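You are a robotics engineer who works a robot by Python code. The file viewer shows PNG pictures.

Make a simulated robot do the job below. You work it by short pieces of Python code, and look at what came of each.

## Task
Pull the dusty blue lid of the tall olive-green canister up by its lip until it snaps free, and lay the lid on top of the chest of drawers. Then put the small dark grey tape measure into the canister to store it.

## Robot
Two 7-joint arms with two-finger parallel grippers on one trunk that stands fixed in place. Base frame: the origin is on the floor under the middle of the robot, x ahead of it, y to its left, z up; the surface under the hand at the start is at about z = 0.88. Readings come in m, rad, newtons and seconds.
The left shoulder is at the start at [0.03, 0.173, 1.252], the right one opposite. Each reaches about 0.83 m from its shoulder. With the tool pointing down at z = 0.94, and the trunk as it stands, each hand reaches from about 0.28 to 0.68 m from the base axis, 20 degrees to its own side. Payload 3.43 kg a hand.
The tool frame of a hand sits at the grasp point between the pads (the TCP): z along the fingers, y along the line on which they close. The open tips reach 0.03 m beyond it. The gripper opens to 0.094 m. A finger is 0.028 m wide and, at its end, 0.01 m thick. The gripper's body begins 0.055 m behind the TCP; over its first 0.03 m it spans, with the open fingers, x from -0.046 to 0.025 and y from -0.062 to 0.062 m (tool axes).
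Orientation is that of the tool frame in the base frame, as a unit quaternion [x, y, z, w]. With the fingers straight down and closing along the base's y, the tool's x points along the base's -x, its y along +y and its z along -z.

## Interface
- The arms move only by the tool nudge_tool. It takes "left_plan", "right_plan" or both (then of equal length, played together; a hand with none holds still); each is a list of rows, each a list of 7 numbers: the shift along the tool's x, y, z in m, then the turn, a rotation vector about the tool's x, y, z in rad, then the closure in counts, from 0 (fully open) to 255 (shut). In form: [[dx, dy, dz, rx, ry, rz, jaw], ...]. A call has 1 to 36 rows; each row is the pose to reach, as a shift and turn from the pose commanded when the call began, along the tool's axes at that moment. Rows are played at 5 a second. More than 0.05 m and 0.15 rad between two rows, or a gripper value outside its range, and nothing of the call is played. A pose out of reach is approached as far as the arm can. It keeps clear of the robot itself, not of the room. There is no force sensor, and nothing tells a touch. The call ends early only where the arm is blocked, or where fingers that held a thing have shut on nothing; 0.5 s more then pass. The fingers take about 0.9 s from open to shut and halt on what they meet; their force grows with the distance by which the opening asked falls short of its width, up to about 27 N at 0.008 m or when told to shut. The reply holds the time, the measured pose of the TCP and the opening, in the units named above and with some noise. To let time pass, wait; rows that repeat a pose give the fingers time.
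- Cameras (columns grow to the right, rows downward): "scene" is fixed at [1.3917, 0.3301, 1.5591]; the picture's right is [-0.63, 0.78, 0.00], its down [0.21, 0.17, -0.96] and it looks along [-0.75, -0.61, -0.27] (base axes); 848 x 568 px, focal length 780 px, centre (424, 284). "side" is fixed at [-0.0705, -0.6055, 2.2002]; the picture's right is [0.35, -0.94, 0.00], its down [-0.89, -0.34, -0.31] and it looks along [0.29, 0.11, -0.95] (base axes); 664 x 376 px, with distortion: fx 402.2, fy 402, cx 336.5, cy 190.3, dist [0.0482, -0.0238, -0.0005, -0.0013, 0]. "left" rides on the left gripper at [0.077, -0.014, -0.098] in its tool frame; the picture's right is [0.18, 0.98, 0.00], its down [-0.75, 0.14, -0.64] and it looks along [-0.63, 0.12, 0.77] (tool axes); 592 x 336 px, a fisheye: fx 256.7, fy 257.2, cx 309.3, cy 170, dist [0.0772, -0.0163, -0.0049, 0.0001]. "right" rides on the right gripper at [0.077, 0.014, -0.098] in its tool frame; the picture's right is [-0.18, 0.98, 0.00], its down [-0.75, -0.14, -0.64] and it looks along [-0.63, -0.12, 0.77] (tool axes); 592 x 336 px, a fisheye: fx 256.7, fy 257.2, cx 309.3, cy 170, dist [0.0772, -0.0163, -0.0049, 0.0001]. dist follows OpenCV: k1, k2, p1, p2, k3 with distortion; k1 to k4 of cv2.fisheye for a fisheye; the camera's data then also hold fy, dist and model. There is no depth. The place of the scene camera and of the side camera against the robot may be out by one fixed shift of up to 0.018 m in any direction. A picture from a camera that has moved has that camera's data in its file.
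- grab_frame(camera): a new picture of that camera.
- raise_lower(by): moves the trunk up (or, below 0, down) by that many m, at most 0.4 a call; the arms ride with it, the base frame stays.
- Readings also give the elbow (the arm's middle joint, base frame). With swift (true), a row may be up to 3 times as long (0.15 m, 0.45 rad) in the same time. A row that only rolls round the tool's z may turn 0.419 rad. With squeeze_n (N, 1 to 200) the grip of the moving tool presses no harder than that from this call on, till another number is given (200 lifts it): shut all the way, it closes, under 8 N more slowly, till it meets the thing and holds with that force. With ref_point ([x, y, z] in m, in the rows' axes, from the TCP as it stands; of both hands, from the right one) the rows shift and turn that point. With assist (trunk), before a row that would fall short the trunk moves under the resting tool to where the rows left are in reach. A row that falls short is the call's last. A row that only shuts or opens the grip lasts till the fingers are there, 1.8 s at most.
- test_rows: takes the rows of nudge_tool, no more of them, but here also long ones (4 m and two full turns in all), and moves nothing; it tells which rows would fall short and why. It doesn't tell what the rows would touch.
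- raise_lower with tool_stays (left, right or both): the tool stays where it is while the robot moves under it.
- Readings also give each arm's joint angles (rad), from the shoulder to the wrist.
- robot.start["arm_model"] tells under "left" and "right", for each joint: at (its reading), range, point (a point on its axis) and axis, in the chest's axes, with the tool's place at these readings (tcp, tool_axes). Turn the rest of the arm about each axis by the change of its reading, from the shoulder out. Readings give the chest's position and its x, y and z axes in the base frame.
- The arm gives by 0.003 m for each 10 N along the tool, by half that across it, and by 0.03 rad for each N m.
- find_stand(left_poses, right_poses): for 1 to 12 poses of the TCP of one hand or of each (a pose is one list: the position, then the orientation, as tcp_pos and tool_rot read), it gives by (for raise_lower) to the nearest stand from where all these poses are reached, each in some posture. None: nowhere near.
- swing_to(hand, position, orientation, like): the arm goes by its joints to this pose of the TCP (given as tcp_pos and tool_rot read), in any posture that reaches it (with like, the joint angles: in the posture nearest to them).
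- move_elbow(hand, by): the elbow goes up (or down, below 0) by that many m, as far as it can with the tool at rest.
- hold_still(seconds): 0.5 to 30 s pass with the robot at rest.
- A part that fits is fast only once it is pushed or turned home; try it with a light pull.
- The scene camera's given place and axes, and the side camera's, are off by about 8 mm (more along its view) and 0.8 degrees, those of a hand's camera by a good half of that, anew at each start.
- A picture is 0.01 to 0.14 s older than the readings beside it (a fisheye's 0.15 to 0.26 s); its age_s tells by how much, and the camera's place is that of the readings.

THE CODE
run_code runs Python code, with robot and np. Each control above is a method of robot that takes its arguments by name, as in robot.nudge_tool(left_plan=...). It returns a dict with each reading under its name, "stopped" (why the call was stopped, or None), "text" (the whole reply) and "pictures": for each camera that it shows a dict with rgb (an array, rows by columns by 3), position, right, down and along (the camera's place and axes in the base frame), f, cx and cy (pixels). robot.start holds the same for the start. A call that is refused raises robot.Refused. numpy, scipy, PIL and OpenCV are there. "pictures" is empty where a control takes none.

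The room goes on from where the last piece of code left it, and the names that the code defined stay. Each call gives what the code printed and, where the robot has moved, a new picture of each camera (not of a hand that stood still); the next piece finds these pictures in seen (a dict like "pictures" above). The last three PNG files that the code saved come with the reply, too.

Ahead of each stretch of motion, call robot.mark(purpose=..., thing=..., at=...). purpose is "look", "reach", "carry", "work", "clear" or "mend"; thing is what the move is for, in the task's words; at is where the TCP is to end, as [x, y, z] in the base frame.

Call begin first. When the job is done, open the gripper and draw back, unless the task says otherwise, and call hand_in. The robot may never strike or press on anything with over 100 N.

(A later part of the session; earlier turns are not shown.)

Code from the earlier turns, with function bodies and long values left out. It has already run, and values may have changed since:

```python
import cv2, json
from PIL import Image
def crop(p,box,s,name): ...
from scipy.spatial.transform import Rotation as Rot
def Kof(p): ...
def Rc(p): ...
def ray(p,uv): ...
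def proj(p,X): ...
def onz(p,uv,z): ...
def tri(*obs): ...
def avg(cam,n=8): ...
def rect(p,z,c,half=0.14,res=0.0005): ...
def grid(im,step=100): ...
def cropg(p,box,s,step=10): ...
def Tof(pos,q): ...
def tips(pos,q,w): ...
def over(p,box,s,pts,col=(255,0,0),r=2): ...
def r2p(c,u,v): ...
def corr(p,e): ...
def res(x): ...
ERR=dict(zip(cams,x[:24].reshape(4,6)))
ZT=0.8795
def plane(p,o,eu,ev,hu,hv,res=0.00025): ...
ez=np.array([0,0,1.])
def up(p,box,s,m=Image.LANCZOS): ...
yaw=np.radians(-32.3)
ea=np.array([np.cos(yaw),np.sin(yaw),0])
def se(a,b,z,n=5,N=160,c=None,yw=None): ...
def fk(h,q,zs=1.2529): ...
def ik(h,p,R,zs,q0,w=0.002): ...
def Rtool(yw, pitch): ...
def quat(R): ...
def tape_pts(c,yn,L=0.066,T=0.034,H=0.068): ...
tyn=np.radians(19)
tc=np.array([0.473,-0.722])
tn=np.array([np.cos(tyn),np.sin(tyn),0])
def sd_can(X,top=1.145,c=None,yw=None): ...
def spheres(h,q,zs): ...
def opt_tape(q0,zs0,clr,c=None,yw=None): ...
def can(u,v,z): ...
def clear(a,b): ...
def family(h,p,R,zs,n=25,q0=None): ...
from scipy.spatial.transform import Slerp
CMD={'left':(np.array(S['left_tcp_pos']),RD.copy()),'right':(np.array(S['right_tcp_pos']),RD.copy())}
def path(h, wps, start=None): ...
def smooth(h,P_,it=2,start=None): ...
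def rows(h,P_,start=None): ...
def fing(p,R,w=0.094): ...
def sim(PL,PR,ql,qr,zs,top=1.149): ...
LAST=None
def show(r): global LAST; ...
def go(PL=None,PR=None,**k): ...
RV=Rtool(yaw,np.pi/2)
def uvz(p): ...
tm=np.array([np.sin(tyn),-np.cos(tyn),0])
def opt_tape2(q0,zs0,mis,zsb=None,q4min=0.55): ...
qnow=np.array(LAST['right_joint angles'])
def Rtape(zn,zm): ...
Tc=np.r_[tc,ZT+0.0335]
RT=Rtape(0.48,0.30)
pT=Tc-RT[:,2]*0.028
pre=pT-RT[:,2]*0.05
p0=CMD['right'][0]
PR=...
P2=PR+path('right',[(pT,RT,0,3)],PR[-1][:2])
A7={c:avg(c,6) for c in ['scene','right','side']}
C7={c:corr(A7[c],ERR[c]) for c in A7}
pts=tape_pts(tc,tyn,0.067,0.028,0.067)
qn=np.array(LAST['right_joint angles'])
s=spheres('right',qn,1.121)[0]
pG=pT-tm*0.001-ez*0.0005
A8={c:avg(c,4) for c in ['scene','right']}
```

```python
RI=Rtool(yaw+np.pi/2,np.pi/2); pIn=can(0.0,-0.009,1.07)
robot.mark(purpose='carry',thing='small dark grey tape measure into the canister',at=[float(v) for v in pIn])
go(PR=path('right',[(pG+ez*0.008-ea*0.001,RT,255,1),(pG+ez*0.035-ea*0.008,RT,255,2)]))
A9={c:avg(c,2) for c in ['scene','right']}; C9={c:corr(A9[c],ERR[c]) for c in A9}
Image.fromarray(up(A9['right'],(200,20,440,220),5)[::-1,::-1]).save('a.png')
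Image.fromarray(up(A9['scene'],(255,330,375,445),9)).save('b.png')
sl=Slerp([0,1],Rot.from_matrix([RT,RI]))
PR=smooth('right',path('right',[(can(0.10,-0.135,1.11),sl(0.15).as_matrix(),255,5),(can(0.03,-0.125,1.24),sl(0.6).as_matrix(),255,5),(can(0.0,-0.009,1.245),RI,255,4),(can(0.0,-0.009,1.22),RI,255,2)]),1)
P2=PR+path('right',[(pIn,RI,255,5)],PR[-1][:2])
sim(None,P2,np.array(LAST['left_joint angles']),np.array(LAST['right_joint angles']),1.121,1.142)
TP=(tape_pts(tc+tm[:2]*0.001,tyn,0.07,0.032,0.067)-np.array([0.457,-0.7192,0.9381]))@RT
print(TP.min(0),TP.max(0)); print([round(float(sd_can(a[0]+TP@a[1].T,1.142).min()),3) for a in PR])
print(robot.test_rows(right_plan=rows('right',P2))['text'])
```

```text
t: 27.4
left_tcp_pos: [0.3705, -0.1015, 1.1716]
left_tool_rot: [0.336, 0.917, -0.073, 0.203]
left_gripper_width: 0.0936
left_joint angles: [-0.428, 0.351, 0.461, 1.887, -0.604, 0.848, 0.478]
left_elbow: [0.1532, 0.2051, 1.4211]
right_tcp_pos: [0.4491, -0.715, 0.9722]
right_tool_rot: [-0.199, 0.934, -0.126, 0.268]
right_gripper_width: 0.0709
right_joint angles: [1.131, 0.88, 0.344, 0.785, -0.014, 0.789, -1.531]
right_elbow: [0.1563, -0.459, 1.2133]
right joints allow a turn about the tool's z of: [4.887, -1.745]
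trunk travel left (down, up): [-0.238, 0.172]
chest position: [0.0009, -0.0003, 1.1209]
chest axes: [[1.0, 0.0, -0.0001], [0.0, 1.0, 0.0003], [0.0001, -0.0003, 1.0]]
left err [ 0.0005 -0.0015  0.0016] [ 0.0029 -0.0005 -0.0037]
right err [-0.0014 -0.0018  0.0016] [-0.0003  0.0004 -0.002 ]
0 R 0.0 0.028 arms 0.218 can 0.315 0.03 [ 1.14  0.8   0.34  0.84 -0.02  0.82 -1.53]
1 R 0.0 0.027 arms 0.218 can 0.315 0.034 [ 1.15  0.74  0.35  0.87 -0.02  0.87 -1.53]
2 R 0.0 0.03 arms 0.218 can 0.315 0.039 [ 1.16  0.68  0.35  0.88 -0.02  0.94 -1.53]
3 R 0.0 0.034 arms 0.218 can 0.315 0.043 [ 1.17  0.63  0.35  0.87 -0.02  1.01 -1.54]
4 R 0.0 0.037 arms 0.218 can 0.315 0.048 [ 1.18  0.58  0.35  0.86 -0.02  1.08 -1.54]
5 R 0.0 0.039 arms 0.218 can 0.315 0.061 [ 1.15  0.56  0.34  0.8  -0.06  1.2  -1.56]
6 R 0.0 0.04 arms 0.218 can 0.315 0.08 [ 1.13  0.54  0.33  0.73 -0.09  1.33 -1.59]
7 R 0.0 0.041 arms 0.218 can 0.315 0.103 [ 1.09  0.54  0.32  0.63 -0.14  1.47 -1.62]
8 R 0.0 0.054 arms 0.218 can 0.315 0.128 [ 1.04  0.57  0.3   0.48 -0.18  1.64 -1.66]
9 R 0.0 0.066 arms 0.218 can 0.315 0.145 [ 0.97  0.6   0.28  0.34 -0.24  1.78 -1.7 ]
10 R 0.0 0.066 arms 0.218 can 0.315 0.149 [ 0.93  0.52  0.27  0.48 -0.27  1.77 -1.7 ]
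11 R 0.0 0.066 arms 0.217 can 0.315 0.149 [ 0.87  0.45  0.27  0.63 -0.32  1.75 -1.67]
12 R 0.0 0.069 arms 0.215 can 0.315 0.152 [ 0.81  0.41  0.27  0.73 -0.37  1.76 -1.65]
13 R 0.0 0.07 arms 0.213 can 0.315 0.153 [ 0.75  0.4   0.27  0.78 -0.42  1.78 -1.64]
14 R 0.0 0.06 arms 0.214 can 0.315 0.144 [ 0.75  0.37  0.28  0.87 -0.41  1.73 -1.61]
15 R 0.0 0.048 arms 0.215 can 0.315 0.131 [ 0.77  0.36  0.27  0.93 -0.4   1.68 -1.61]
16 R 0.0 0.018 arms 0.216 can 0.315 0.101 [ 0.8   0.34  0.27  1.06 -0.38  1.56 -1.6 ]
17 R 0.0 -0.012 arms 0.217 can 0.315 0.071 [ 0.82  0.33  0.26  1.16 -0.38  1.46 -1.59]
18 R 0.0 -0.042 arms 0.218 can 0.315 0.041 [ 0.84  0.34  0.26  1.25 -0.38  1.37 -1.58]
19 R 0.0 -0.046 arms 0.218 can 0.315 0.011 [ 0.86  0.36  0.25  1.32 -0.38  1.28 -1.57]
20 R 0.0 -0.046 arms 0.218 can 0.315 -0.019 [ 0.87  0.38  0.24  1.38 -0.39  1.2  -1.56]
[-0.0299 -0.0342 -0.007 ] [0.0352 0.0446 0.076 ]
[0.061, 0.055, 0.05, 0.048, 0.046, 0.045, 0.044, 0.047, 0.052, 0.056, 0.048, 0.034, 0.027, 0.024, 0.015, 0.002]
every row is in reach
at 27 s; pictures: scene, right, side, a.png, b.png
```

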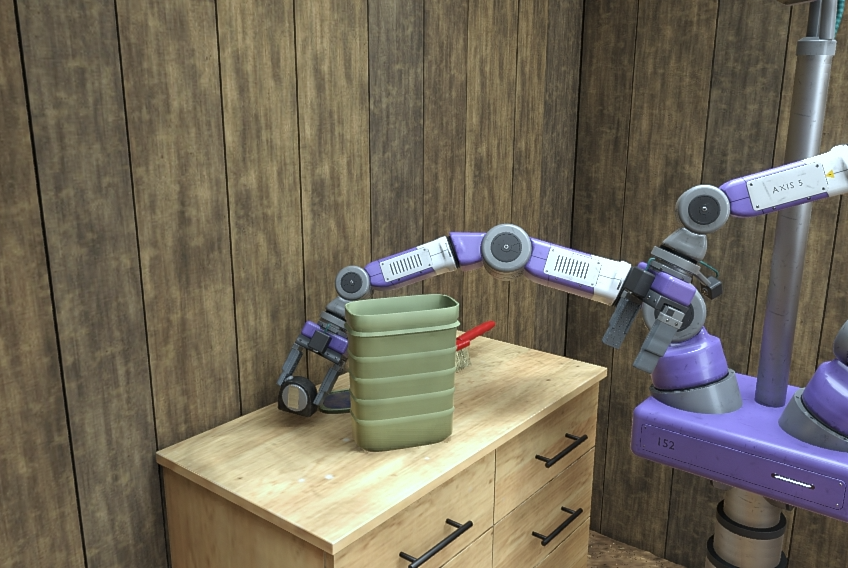

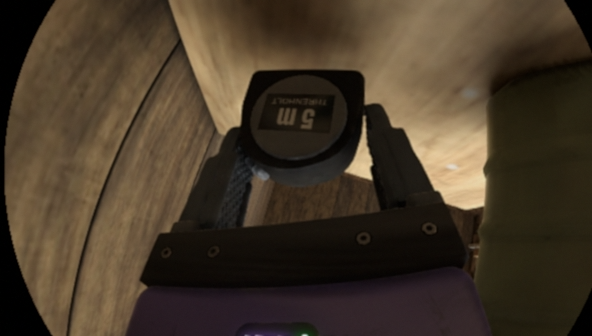

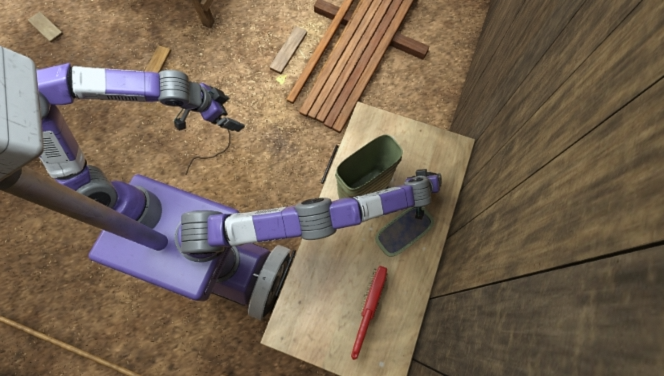

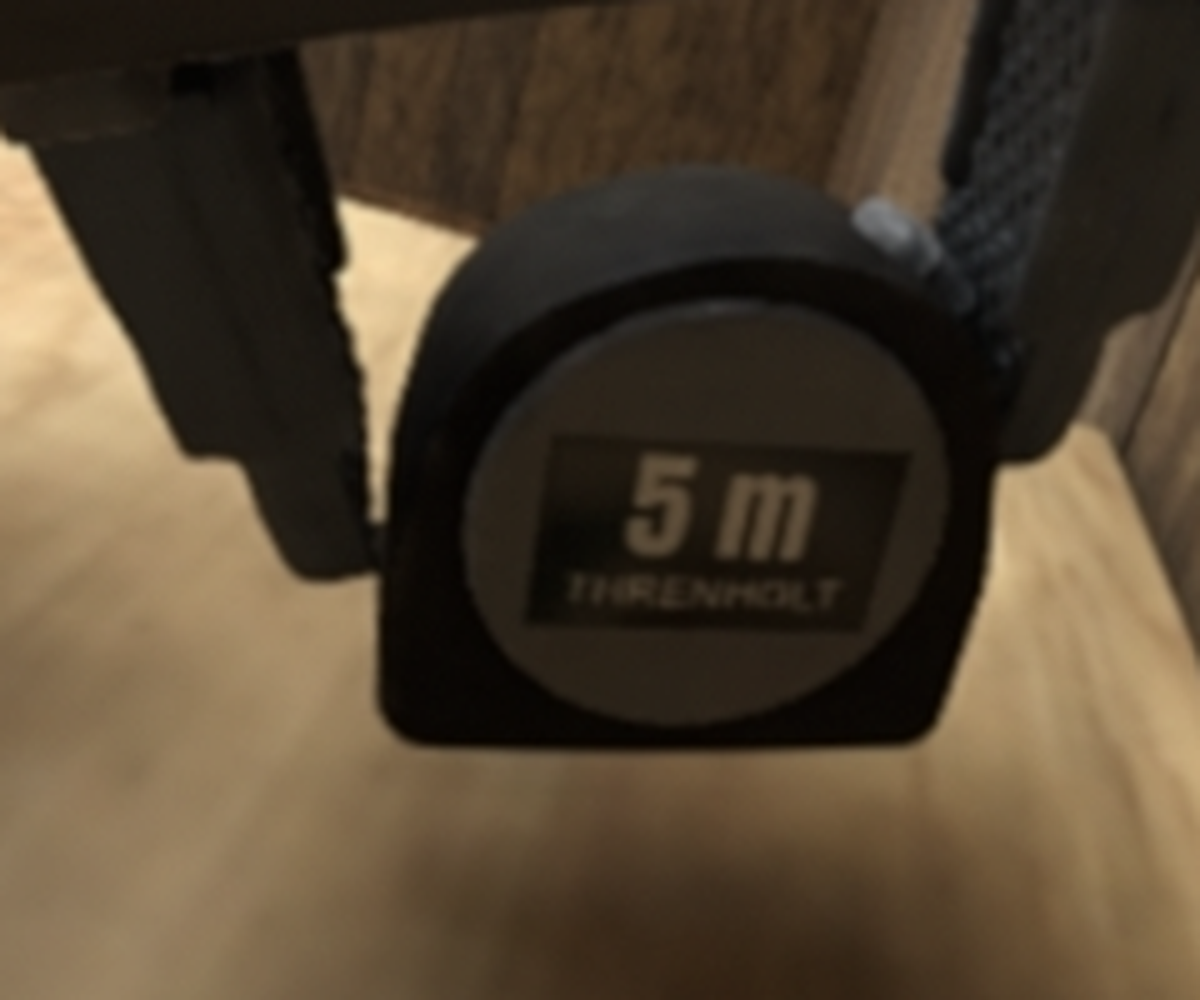

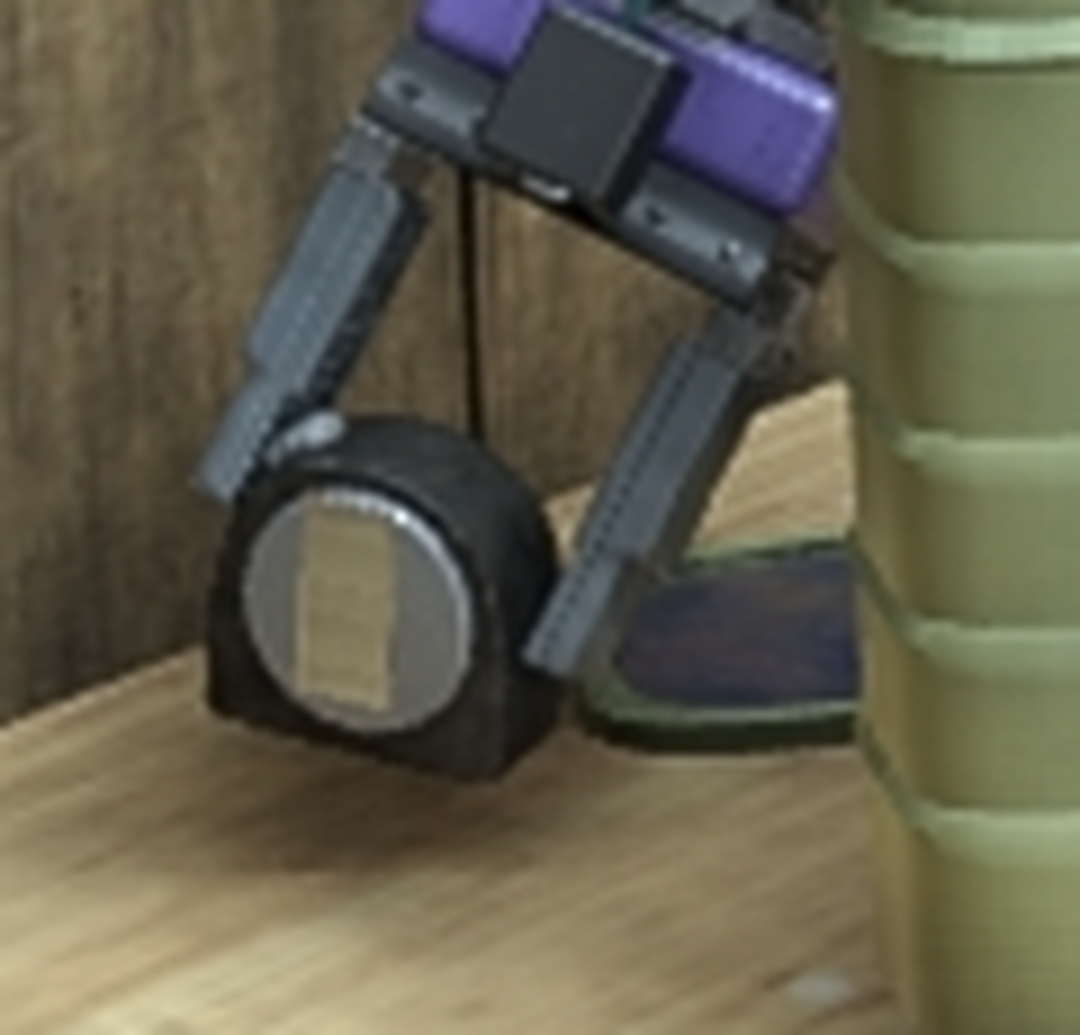

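```python
print(np.abs(seen['right']['rgb'][70:190,240:370].astype(float)-A9['right']['rgb'][70:190,240:370]).mean())
RI=Rtool(yaw+np.pi/2,np.radians(85.4)); pIn=can(0.0,-0.004,1.045)
sl=Slerp([0,1],Rot.from_matrix([RT,RI]))
PR=smooth('right',path('right',[(can(0.085,-0.13,1.11),sl(0.2).as_matrix(),255,5),(can(0.0,-0.12,1.24),sl(0.65).as_matrix(),255,5),(can(-0.002,-0.004,1.248),RI,255,4),(can(0.0,-0.004,1.222),RI,255,2)]),1)
t=robot.test_rows(right_plan=rows('right',PR))['text']; print(t,[round(float(sd_can(a[0]+TP@a[1].T,1.142).min()),3) for a in PR])
robot.mark(purpose='carry',thing='small dark grey tape measure into the canister',at=[float(v) for v in pIn])
if t.startswith('every'): go(PR=PR)
B1={c:avg(c,4) for c in ['scene','right','left']}; D1={c:corr(B1[c],ERR[c]) for c in B1}
rim=se(.098,.0475,1.1415,n=4.4,c=can(0.0006,-0.001,0))
Image.fromarray(over(D1['right'],(130,0,500,200),4,rim,r=1)[::-1,::-1]).save('a.png')
def boxpts(x,y,z):
    o=[]
    for t in np.linspace(0,1,7):
        for a in (0,1):
            for b in (0,1):
                o+=[[x[0]+t*(x[1]-x[0]),y[a],z[b]],[x[a],y[0]+t*(y[1]-y[0]),z[b]],[x[a],y[b],z[0]+t*(z[1]-z[0])]]
    return np.array(o)
HB=np.vstack([boxpts((-.025,.025),(-.05,.05),(-.105,-.075)),boxpts((-.046,-.025),(-.015,.015),(-.095,-.06))])
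pm,Rm=Tof(LAST['right_tcp_pos'],LAST['right_tool_rot']); print(uvz(pm))
Image.fromarray(over(D1['scene'],(335,130,475,335),6,np.vstack([rim,pm+HB@Rm.T,pm+TP@Rm.T]),r=1)).save('b.png')
```

```text
3.116217948717949
every row is in reach [0.058, 0.049, 0.042, 0.04, 0.04, 0.04, 0.039, 0.042, 0.047, 0.052, 0.046, 0.03, 0.029, 0.026, 0.017, 0.004]
t: 31.1
left_tcp_pos: [0.3705, -0.1016, 1.1715]
left_tool_rot: [0.336, 0.917, -0.073, 0.203]
left_gripper_width: 0.0936
left_joint angles: [-0.428, 0.351, 0.461, 1.887, -0.604, 0.848, 0.478]
left_elbow: [0.1532, 0.2051, 1.4211]
right_tcp_pos: [0.3769, -0.5341, 1.2218]
right_tool_rot: [-0.483, 0.875, 0.02, 0.035]
right_gripper_width: 0.0709
right_joint angles: [0.826, 0.374, 0.335, 0.894, -0.346, 1.7, -1.616]
right_elbow: [0.1425, -0.3696, 1.3559]
right joints allow a turn about the tool's z of: [4.712, -1.396]
trunk travel left (down, up): [-0.238, 0.172]
chest position: [0.0009, -0.0003, 1.1209]
chest axes: [[1.0, 0.0, -0.0002], [0.0, 1.0, 0.0003], [0.0002, -0.0003, 1.0]]
left err [ 0.0005 -0.0016  0.0015] [ 0.0029 -0.0005 -0.0037]
right err [ 0.     -0.0007 -0.0002] [0.0009 0.0008 0.0017]
[ 0.0004 -0.0046  1.2218]
at 31 s; pictures: scene, right, side, a.png, b.png
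```

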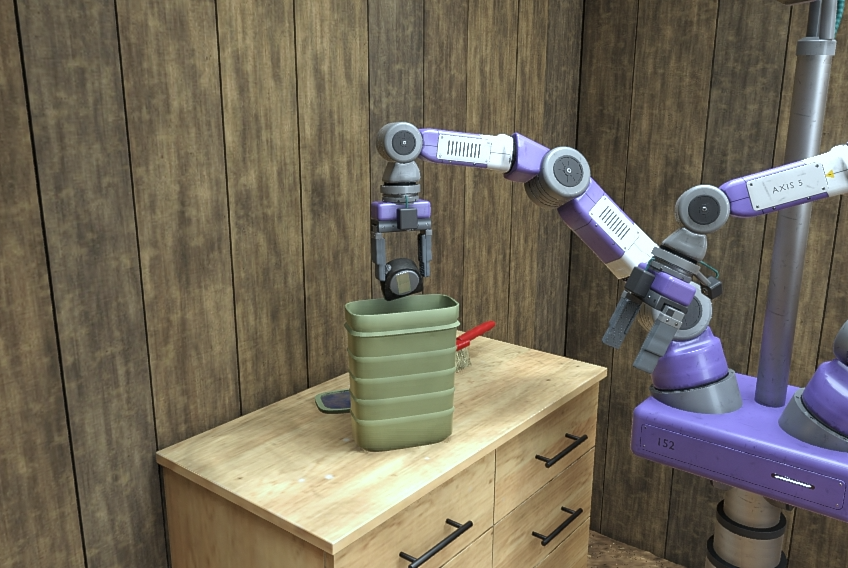

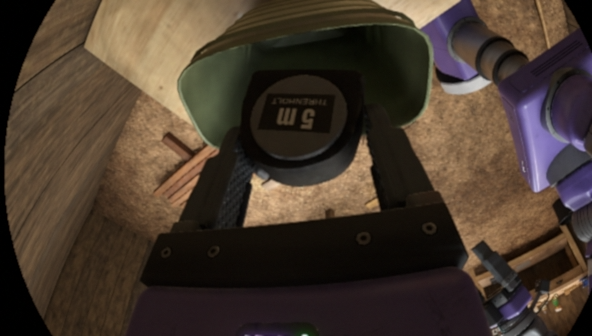

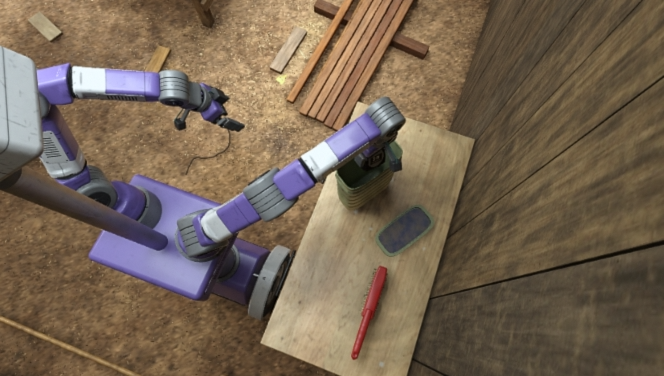

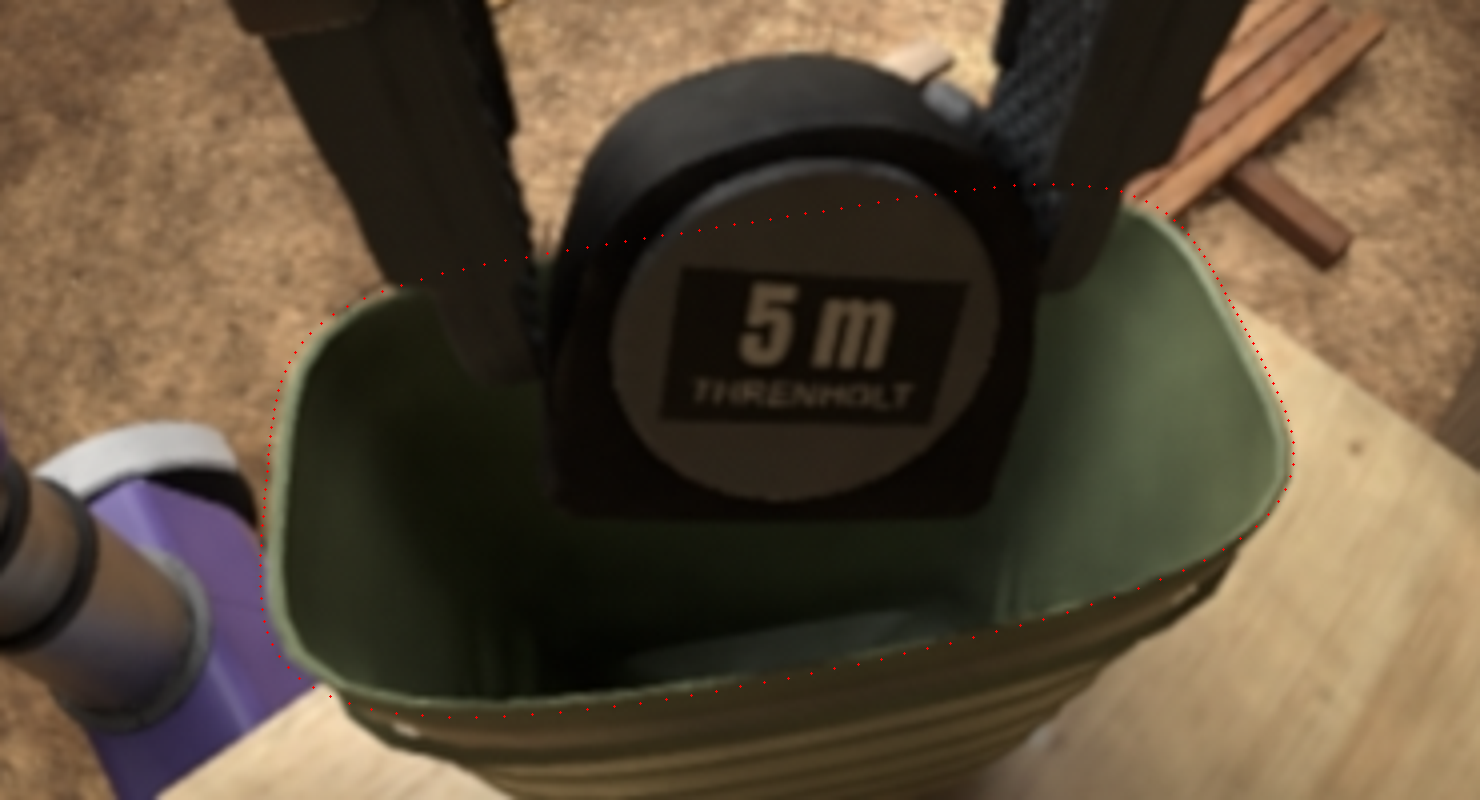

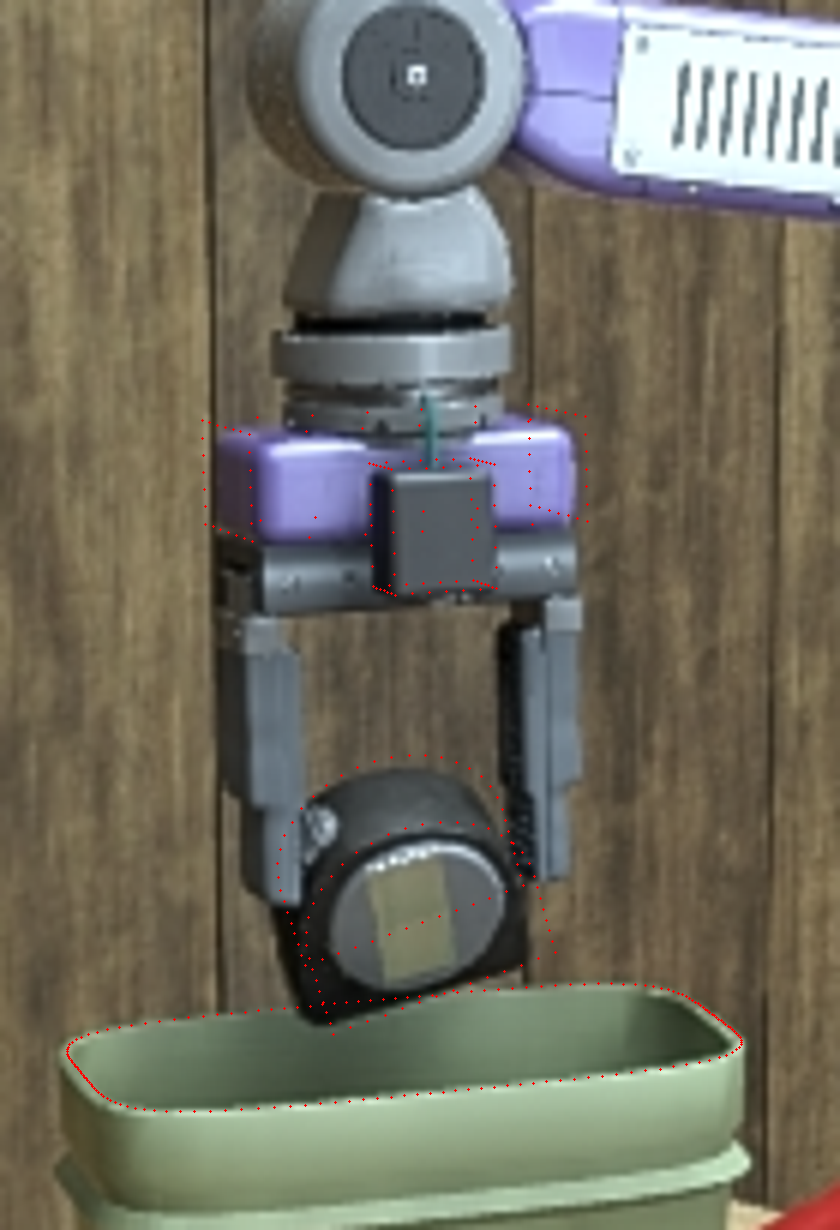

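```python
go(PR=smooth('right',path('right',[(can(0,-0.004,1.11),RI,255,4),(can(0,-0.004,1.09),RI,255,2)]),1))
B2={c:avg(c,4) for c in ['scene','right','side']}; D2={c:corr(B2[c],ERR[c]) for c in B2}
pm,Rm=Tof(LAST['right_tcp_pos'],LAST['right_tool_rot']); print(uvz(pm),uvz(D2['right']['position']))
Image.fromarray(over(D2['scene'],(335,210,475,345),8,np.vstack([rim,pm+HB@Rm.T]),r=1)).save('b.png')
Image.fromarray(over(D2['right'],(0,0,592,336),2,rim,r=1)[::-1,::-1]).save('a.png')
```

```text
t: 32.7
left_tcp_pos: [0.3704, -0.1013, 1.1716]
left_tool_rot: [0.336, 0.917, -0.073, 0.203]
left_gripper_width: 0.0936
left_joint angles: [-0.428, 0.351, 0.461, 1.887, -0.604, 0.848, 0.478]
left_elbow: [0.1532, 0.2051, 1.4211]
right_tcp_pos: [0.3767, -0.5344, 1.0902]
right_tool_rot: [-0.482, 0.875, 0.019, 0.036]
right_gripper_width: 0.0709
right_joint angles: [0.969, 0.379, 0.361, 1.321, -0.346, 1.271, -1.588]
right_elbow: [0.1246, -0.3811, 1.3523]
right joints allow a turn about the tool's z of: [4.887, -1.571]
trunk travel left (down, up): [-0.238, 0.172]
chest position: [0.0007, -0.0001, 1.1208]
chest axes: [[1.0, 0.0, 0.0], [0.0, 1.0, 0.0001], [0.0, -0.0001, 1.0]]
left err [ 0.0004 -0.0013  0.0016] [ 0.0029 -0.0005 -0.0037]
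right err [-0.0002 -0.001   0.0002] [ 0.0002 -0.0018 -0.0001]
[ 0.0004 -0.0049  1.0902] [-0.0182 -0.0928  1.1809]
at 33 s; pictures: scene, right, side, b.png, a.png
```

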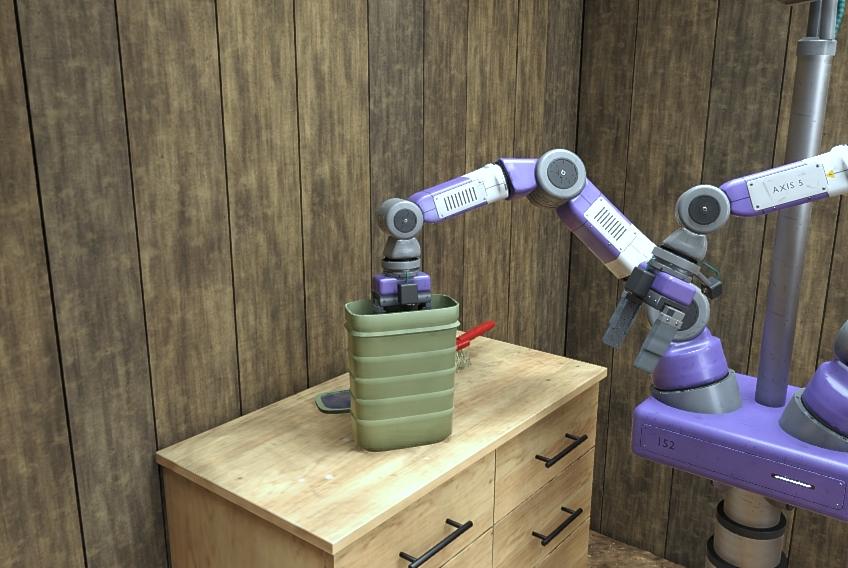

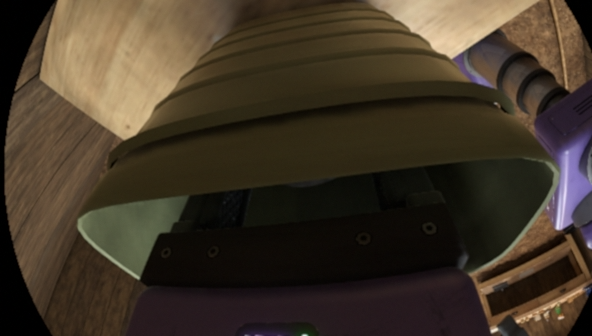

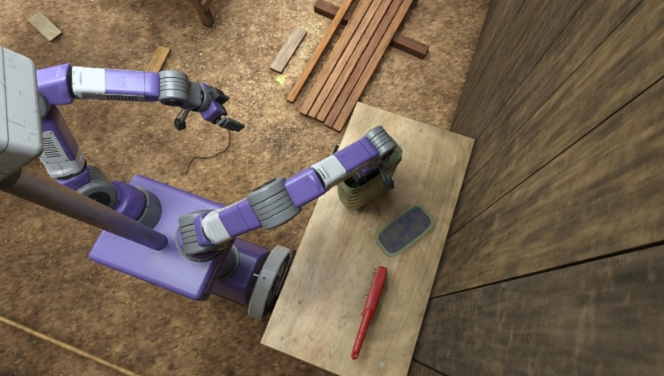

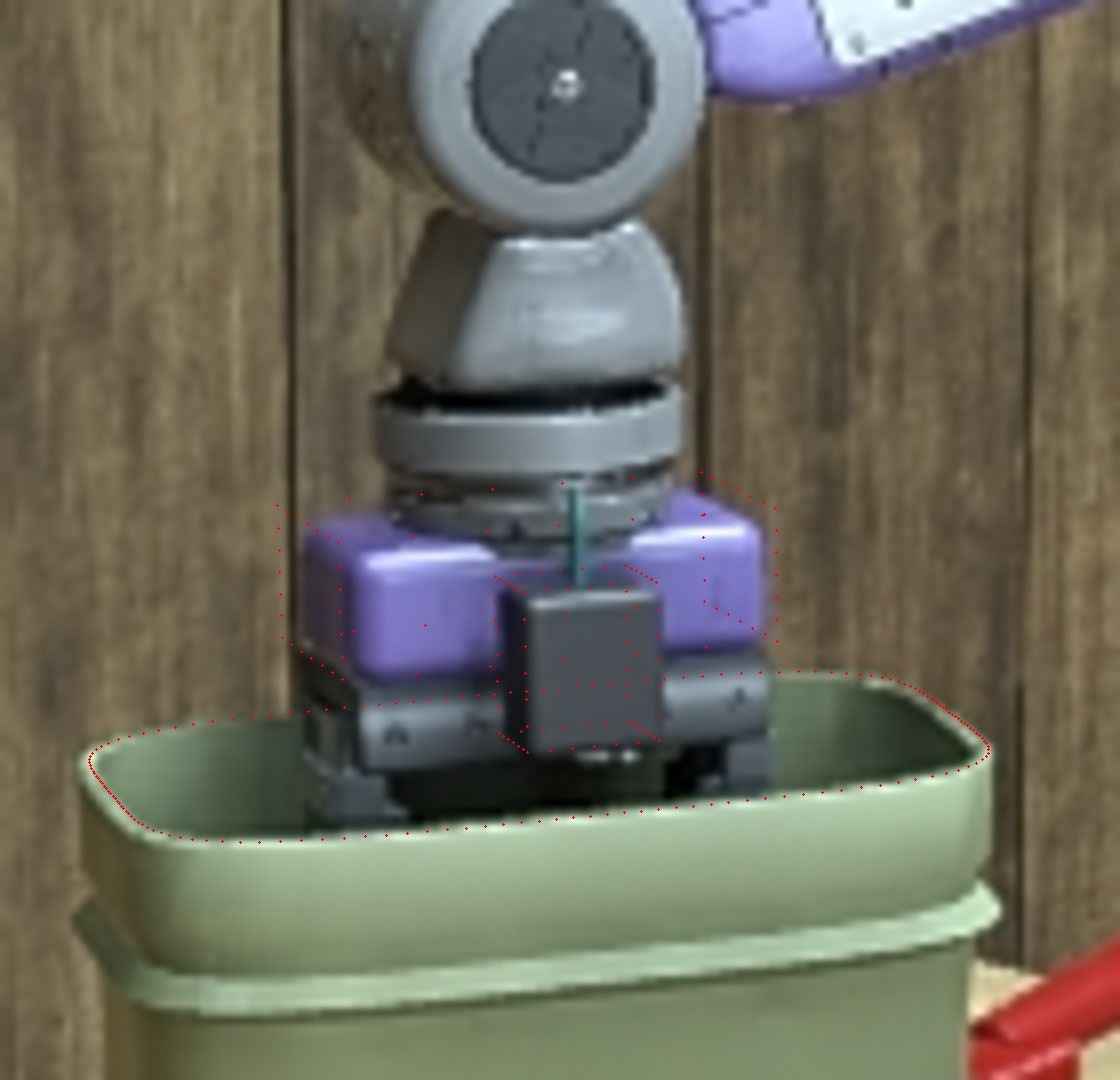

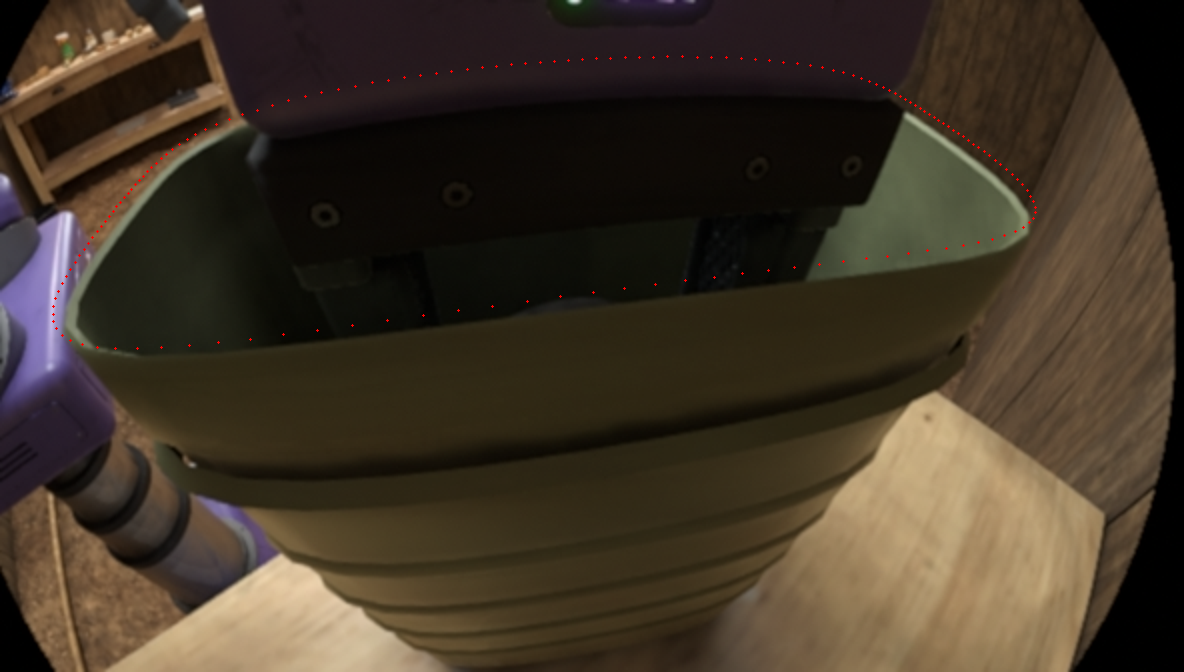

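```python
go(PR=path('right',[(can(0,-0.004,1.056),RI,255,4),(can(0,-0.004,1.047),RI,255,2)]))
B3={c:avg(c,4) for c in ['scene']}; D3={c:corr(B3[c],ERR[c]) for c in B3}
pm,Rm=Tof(LAST['right_tcp_pos'],LAST['right_tool_rot']); print(uvz(pm))
Image.fromarray(over(D3['scene'],(335,210,475,345),8,rim,r=1)).save('b.png')
```

```text
t: 34.4
left_tcp_pos: [0.3705, -0.1014, 1.1715]
left_tool_rot: [0.336, 0.917, -0.073, 0.203]
left_gripper_width: 0.0936
left_joint angles: [-0.428, 0.351, 0.461, 1.887, -0.604, 0.848, 0.478]
left_elbow: [0.1532, 0.2051, 1.4211]
right_tcp_pos: [0.3767, -0.5341, 1.0474]
right_tool_rot: [-0.482, 0.875, 0.019, 0.036]
right_gripper_width: 0.0709
right_joint angles: [0.977, 0.421, 0.344, 1.391, -0.361, 1.161, -1.578]
right_elbow: [0.1316, -0.3893, 1.3403]
right joints allow a turn about the tool's z of: [4.887, -1.571]
trunk travel left (down, up): [-0.238, 0.172]
chest position: [0.0009, -0.0002, 1.1208]
chest axes: [[1.0, 0.0, -0.0002], [0.0, 1.0, 0.0002], [0.0002, -0.0002, 1.0]]
left err [ 0.0005 -0.0014  0.0015] [ 0.0029 -0.0005 -0.0037]
right err [-0.0002 -0.0007  0.0004] [ 0.0002 -0.0018 -0.0001]
[ 0.0002 -0.0047  1.0474]
at 34 s; pictures: scene, right, side, b.png
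```

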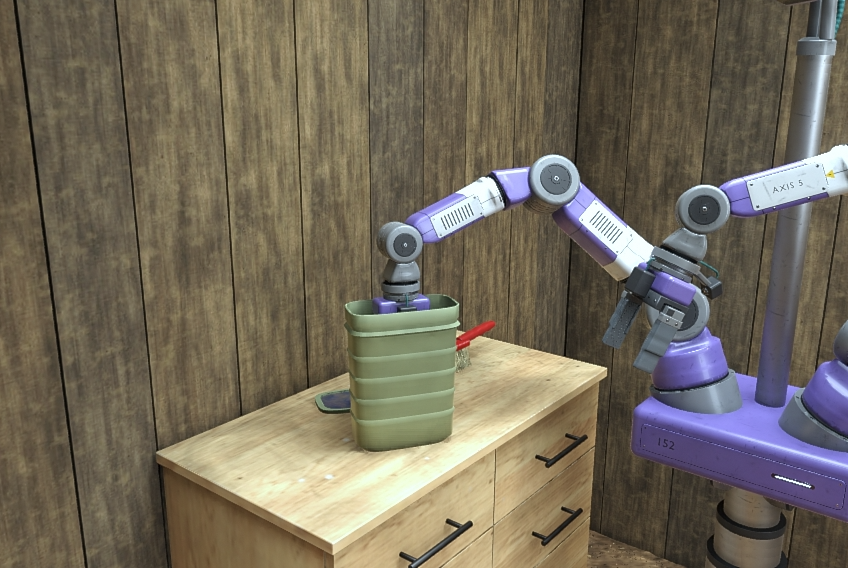

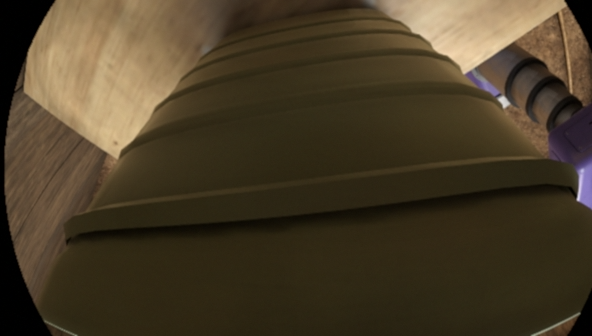

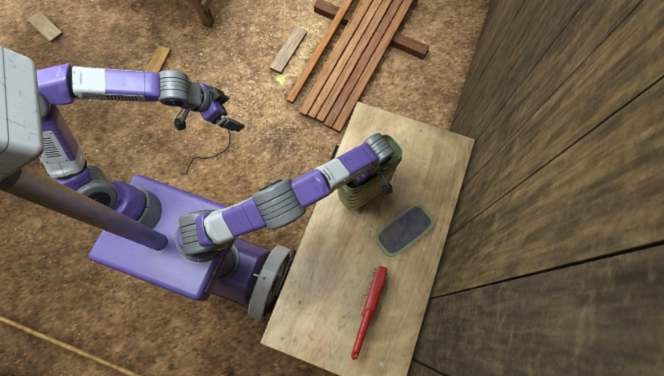

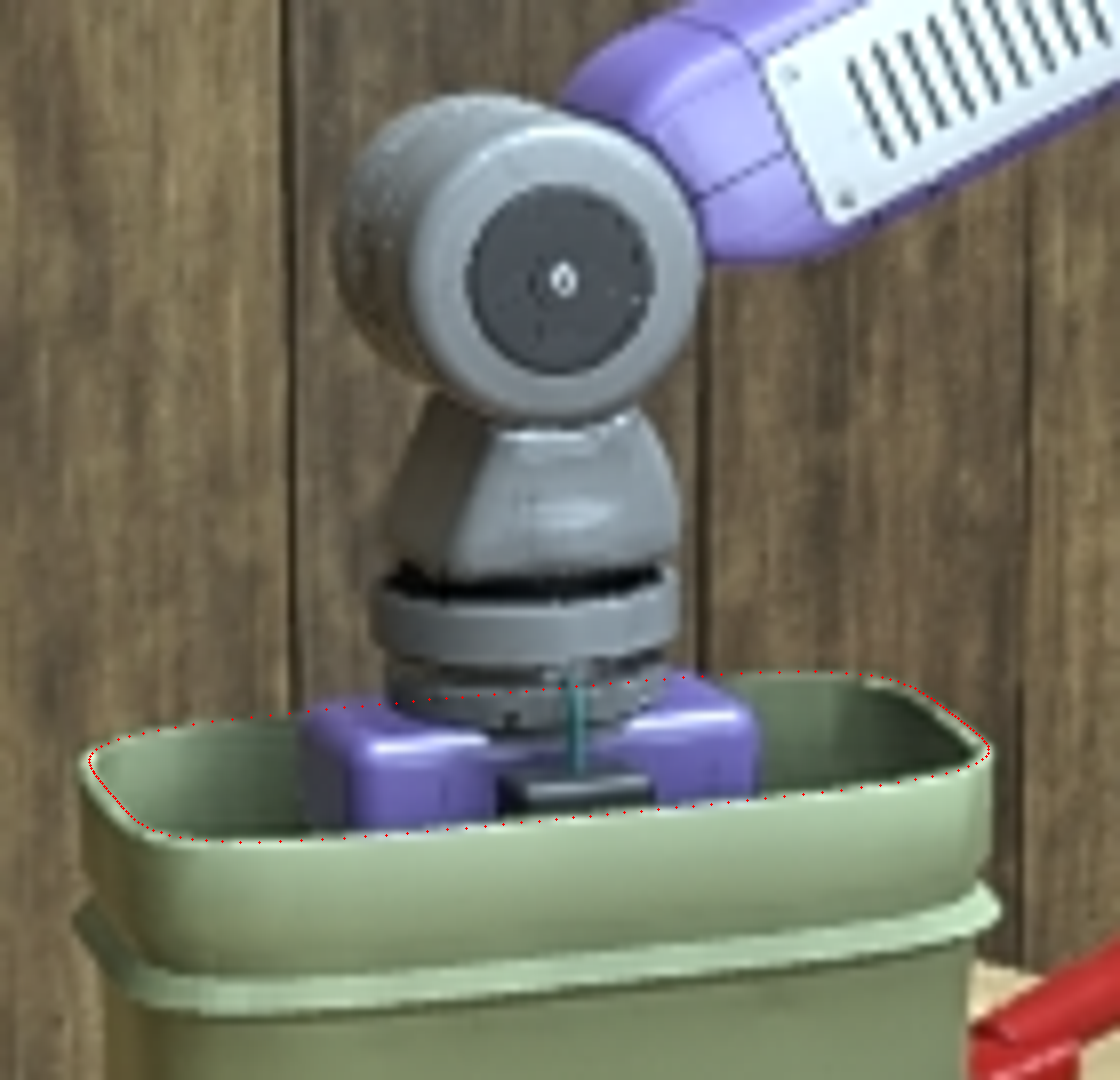

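```python
pEnd=can(-0.06,0.035,1.29); REnd=Rtool(yaw+np.pi/2,np.radians(103))
robot.mark(purpose='clear',thing='let go of the tape measure in the canister',at=[float(v) for v in pEnd])
go(PR=[(CMD['right'][0],RI,0)])
f=avg('scene',2)
g=lambda p: cv2.cvtColor(p['rgb'][318:455,340:465],cv2.COLOR_RGB2GRAY).astype(np.float32)
sh=cv2.phaseCorrelate(g(B3['scene']),g(f)); print(sh,np.abs(g(f)-g(B3['scene'])).mean())
Image.fromarray(over(corr(f,ERR['scene']),(335,210,475,345),8,rim,r=1)).save('b.png')
PR=path('right',[(can(0,-0.004,1.09),RI,0,3),(can(0,-0.004,1.19),RI,0,3)])
PR+=smooth('right',path('right',[(can(-0.008,0,1.225),Rtool(yaw+np.pi/2,np.radians(88)),0,1),(pEnd,REnd,0,4)],PR[-1][:2]),1,PR[-1][:2])
t=robot.test_rows(right_plan=rows('right',PR))['text']; print(t)
if np.hypot(*sh[0])<0.7 and t.startswith('every'):
    go(PR=PR)
    e=avg('right',8); im=(255*(e['rgb']/255.)**0.55).astype(np.uint8)
    Image.fromarray(im[::-1,::-1]).resize((1480,840),Image.BICUBIC).save('a.png')
```

```text
t: 35.5
left_tcp_pos: [0.3704, -0.1012, 1.1716]
left_tool_rot: [0.336, 0.917, -0.073, 0.203]
left_gripper_width: 0.0936
left_joint angles: [-0.428, 0.351, 0.461, 1.887, -0.604, 0.848, 0.478]
left_elbow: [0.1532, 0.2051, 1.4211]
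right_tcp_pos: [0.3767, -0.5338, 1.0476]
right_tool_rot: [-0.483, 0.875, 0.019, 0.036]
right_gripper_width: 0.0943
right_joint angles: [0.977, 0.421, 0.344, 1.391, -0.361, 1.159, -1.578]
right_elbow: [0.1298, -0.3888, 1.3404]
right joints allow a turn about the tool's z of: [4.887, -1.571]
trunk travel left (down, up): [-0.238, 0.172]
chest position: [0.0007, -0.0, 1.1209]
chest axes: [[1.0, 0.0, 0.0], [0.0, 1.0, 0.0], [0.0, 0.0, 1.0]]
left err [ 0.0004 -0.0012  0.0016] [ 0.0029 -0.0005 -0.0037]
right err [-0.0002 -0.0004  0.0006] [ 0.0001 -0.0019  0.0016]
((1.1747088316958525, -0.47653569745833124), 0.9607769620683458) 6.0332847
every row is in reach
at 36 s; pictures: scene, right, side, b.png
```

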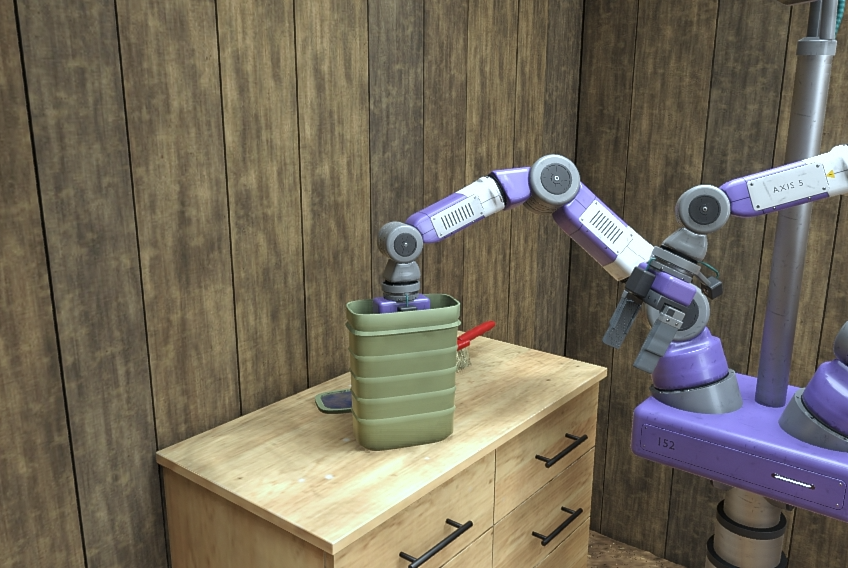

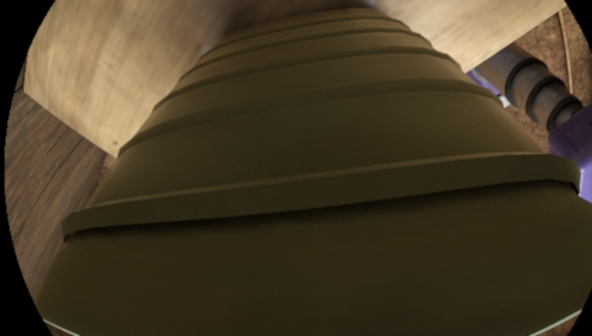

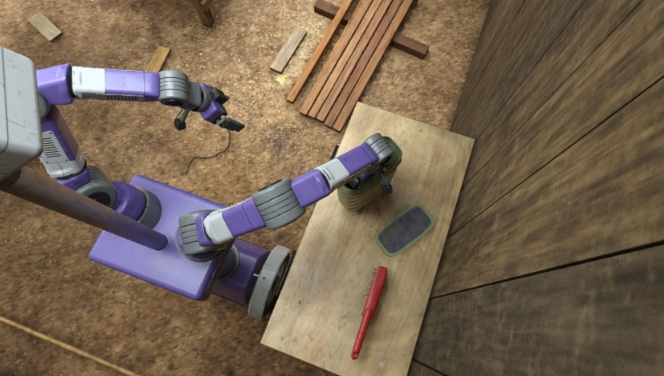

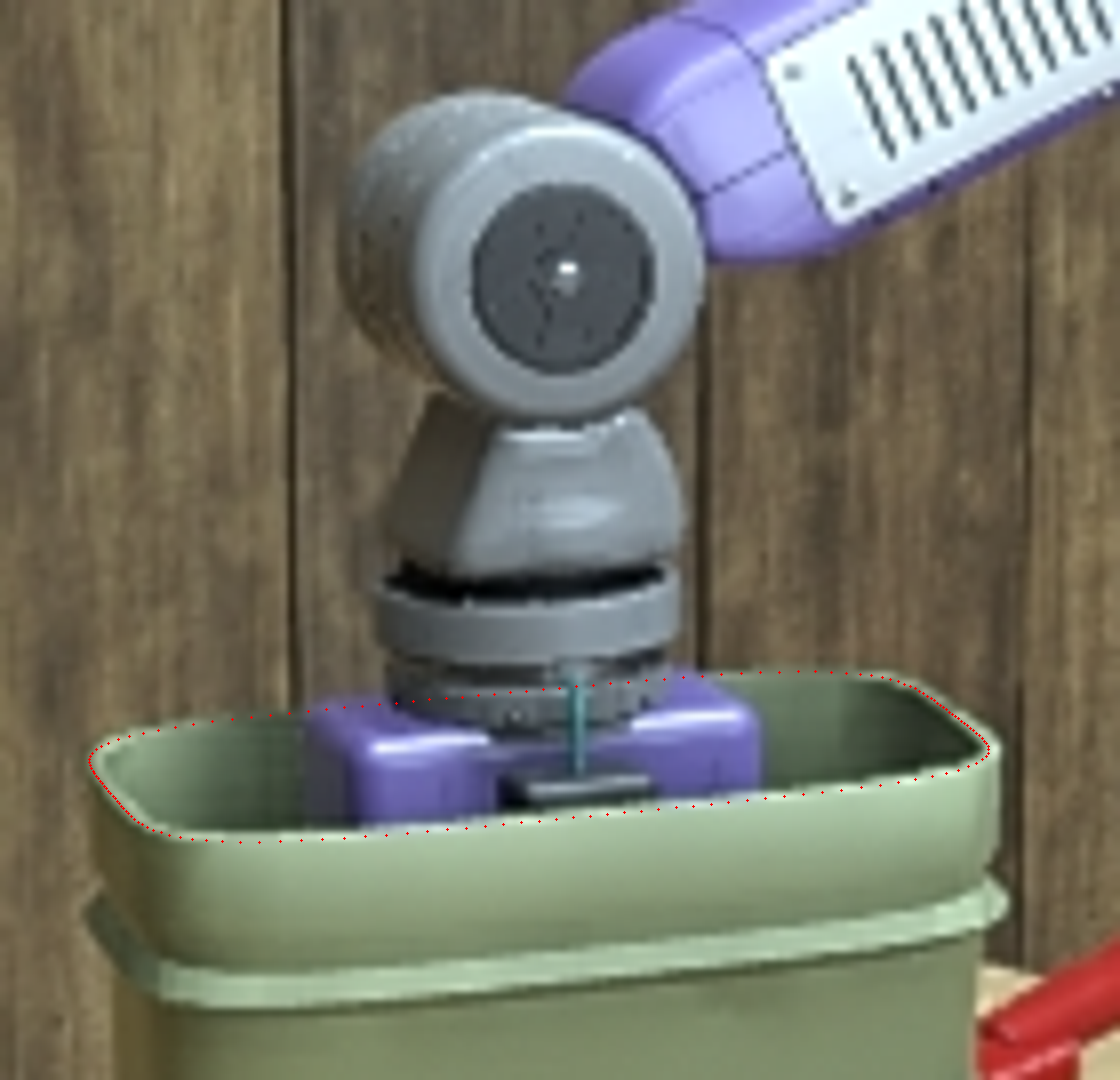

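```python
PR=path('right',[(can(-0.001,-0.0052,1.058),RI,0,1),(can(-0.002,-0.0052,1.095),RI,0,2),(can(-0.002,-0.0052,1.19),RI,0,3)])
PR+=smooth('right',path('right',[(can(-0.008,0,1.225),Rtool(yaw+np.pi/2,np.radians(88)),0,1),(pEnd,REnd,0,4)],PR[-1][:2]),1,PR[-1][:2])
go(PR=PR)
e=avg('right',8); im=(255*(e['rgb']/255.)**0.55).astype(np.uint8)
Image.fromarray(im[::-1,::-1]).resize((1480,840),Image.BICUBIC).save('a.png')
```

```text
t: 38.2
left_tcp_pos: [0.3702, -0.101, 1.1716]
left_tool_rot: [0.336, 0.917, -0.073, 0.203]
left_gripper_width: 0.0936
left_joint angles: [-0.428, 0.351, 0.461, 1.887, -0.604, 0.848, 0.478]
left_elbow: [0.1532, 0.2051, 1.4211]
right_tcp_pos: [0.3471, -0.4676, 1.2908]
right_tool_rot: [-0.48, 0.87, -0.058, -0.1]
right_gripper_width: 0.0943
right_joint angles: [0.62, 0.164, 0.38, 1.121, -0.642, 1.801, -1.403]
right_elbow: [0.1063, -0.3172, 1.404]
right joints allow a turn about the tool's z of: [4.363, -1.571]
trunk travel left (down, up): [-0.238, 0.172]
chest position: [0.0006, 0.0001, 1.1208]
chest axes: [[1.0, 0.0, 0.0001], [0.0, 1.0, -0.0001], [-0.0001, 0.0001, 1.0]]
left err [ 0.0002 -0.001   0.0016] [ 0.0029 -0.0005 -0.0037]
right err [0.0001 0.0008 0.0008] [-0.0066 -0.0016  0.0018]
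at 38 s; pictures: scene, right, side, a.png
```

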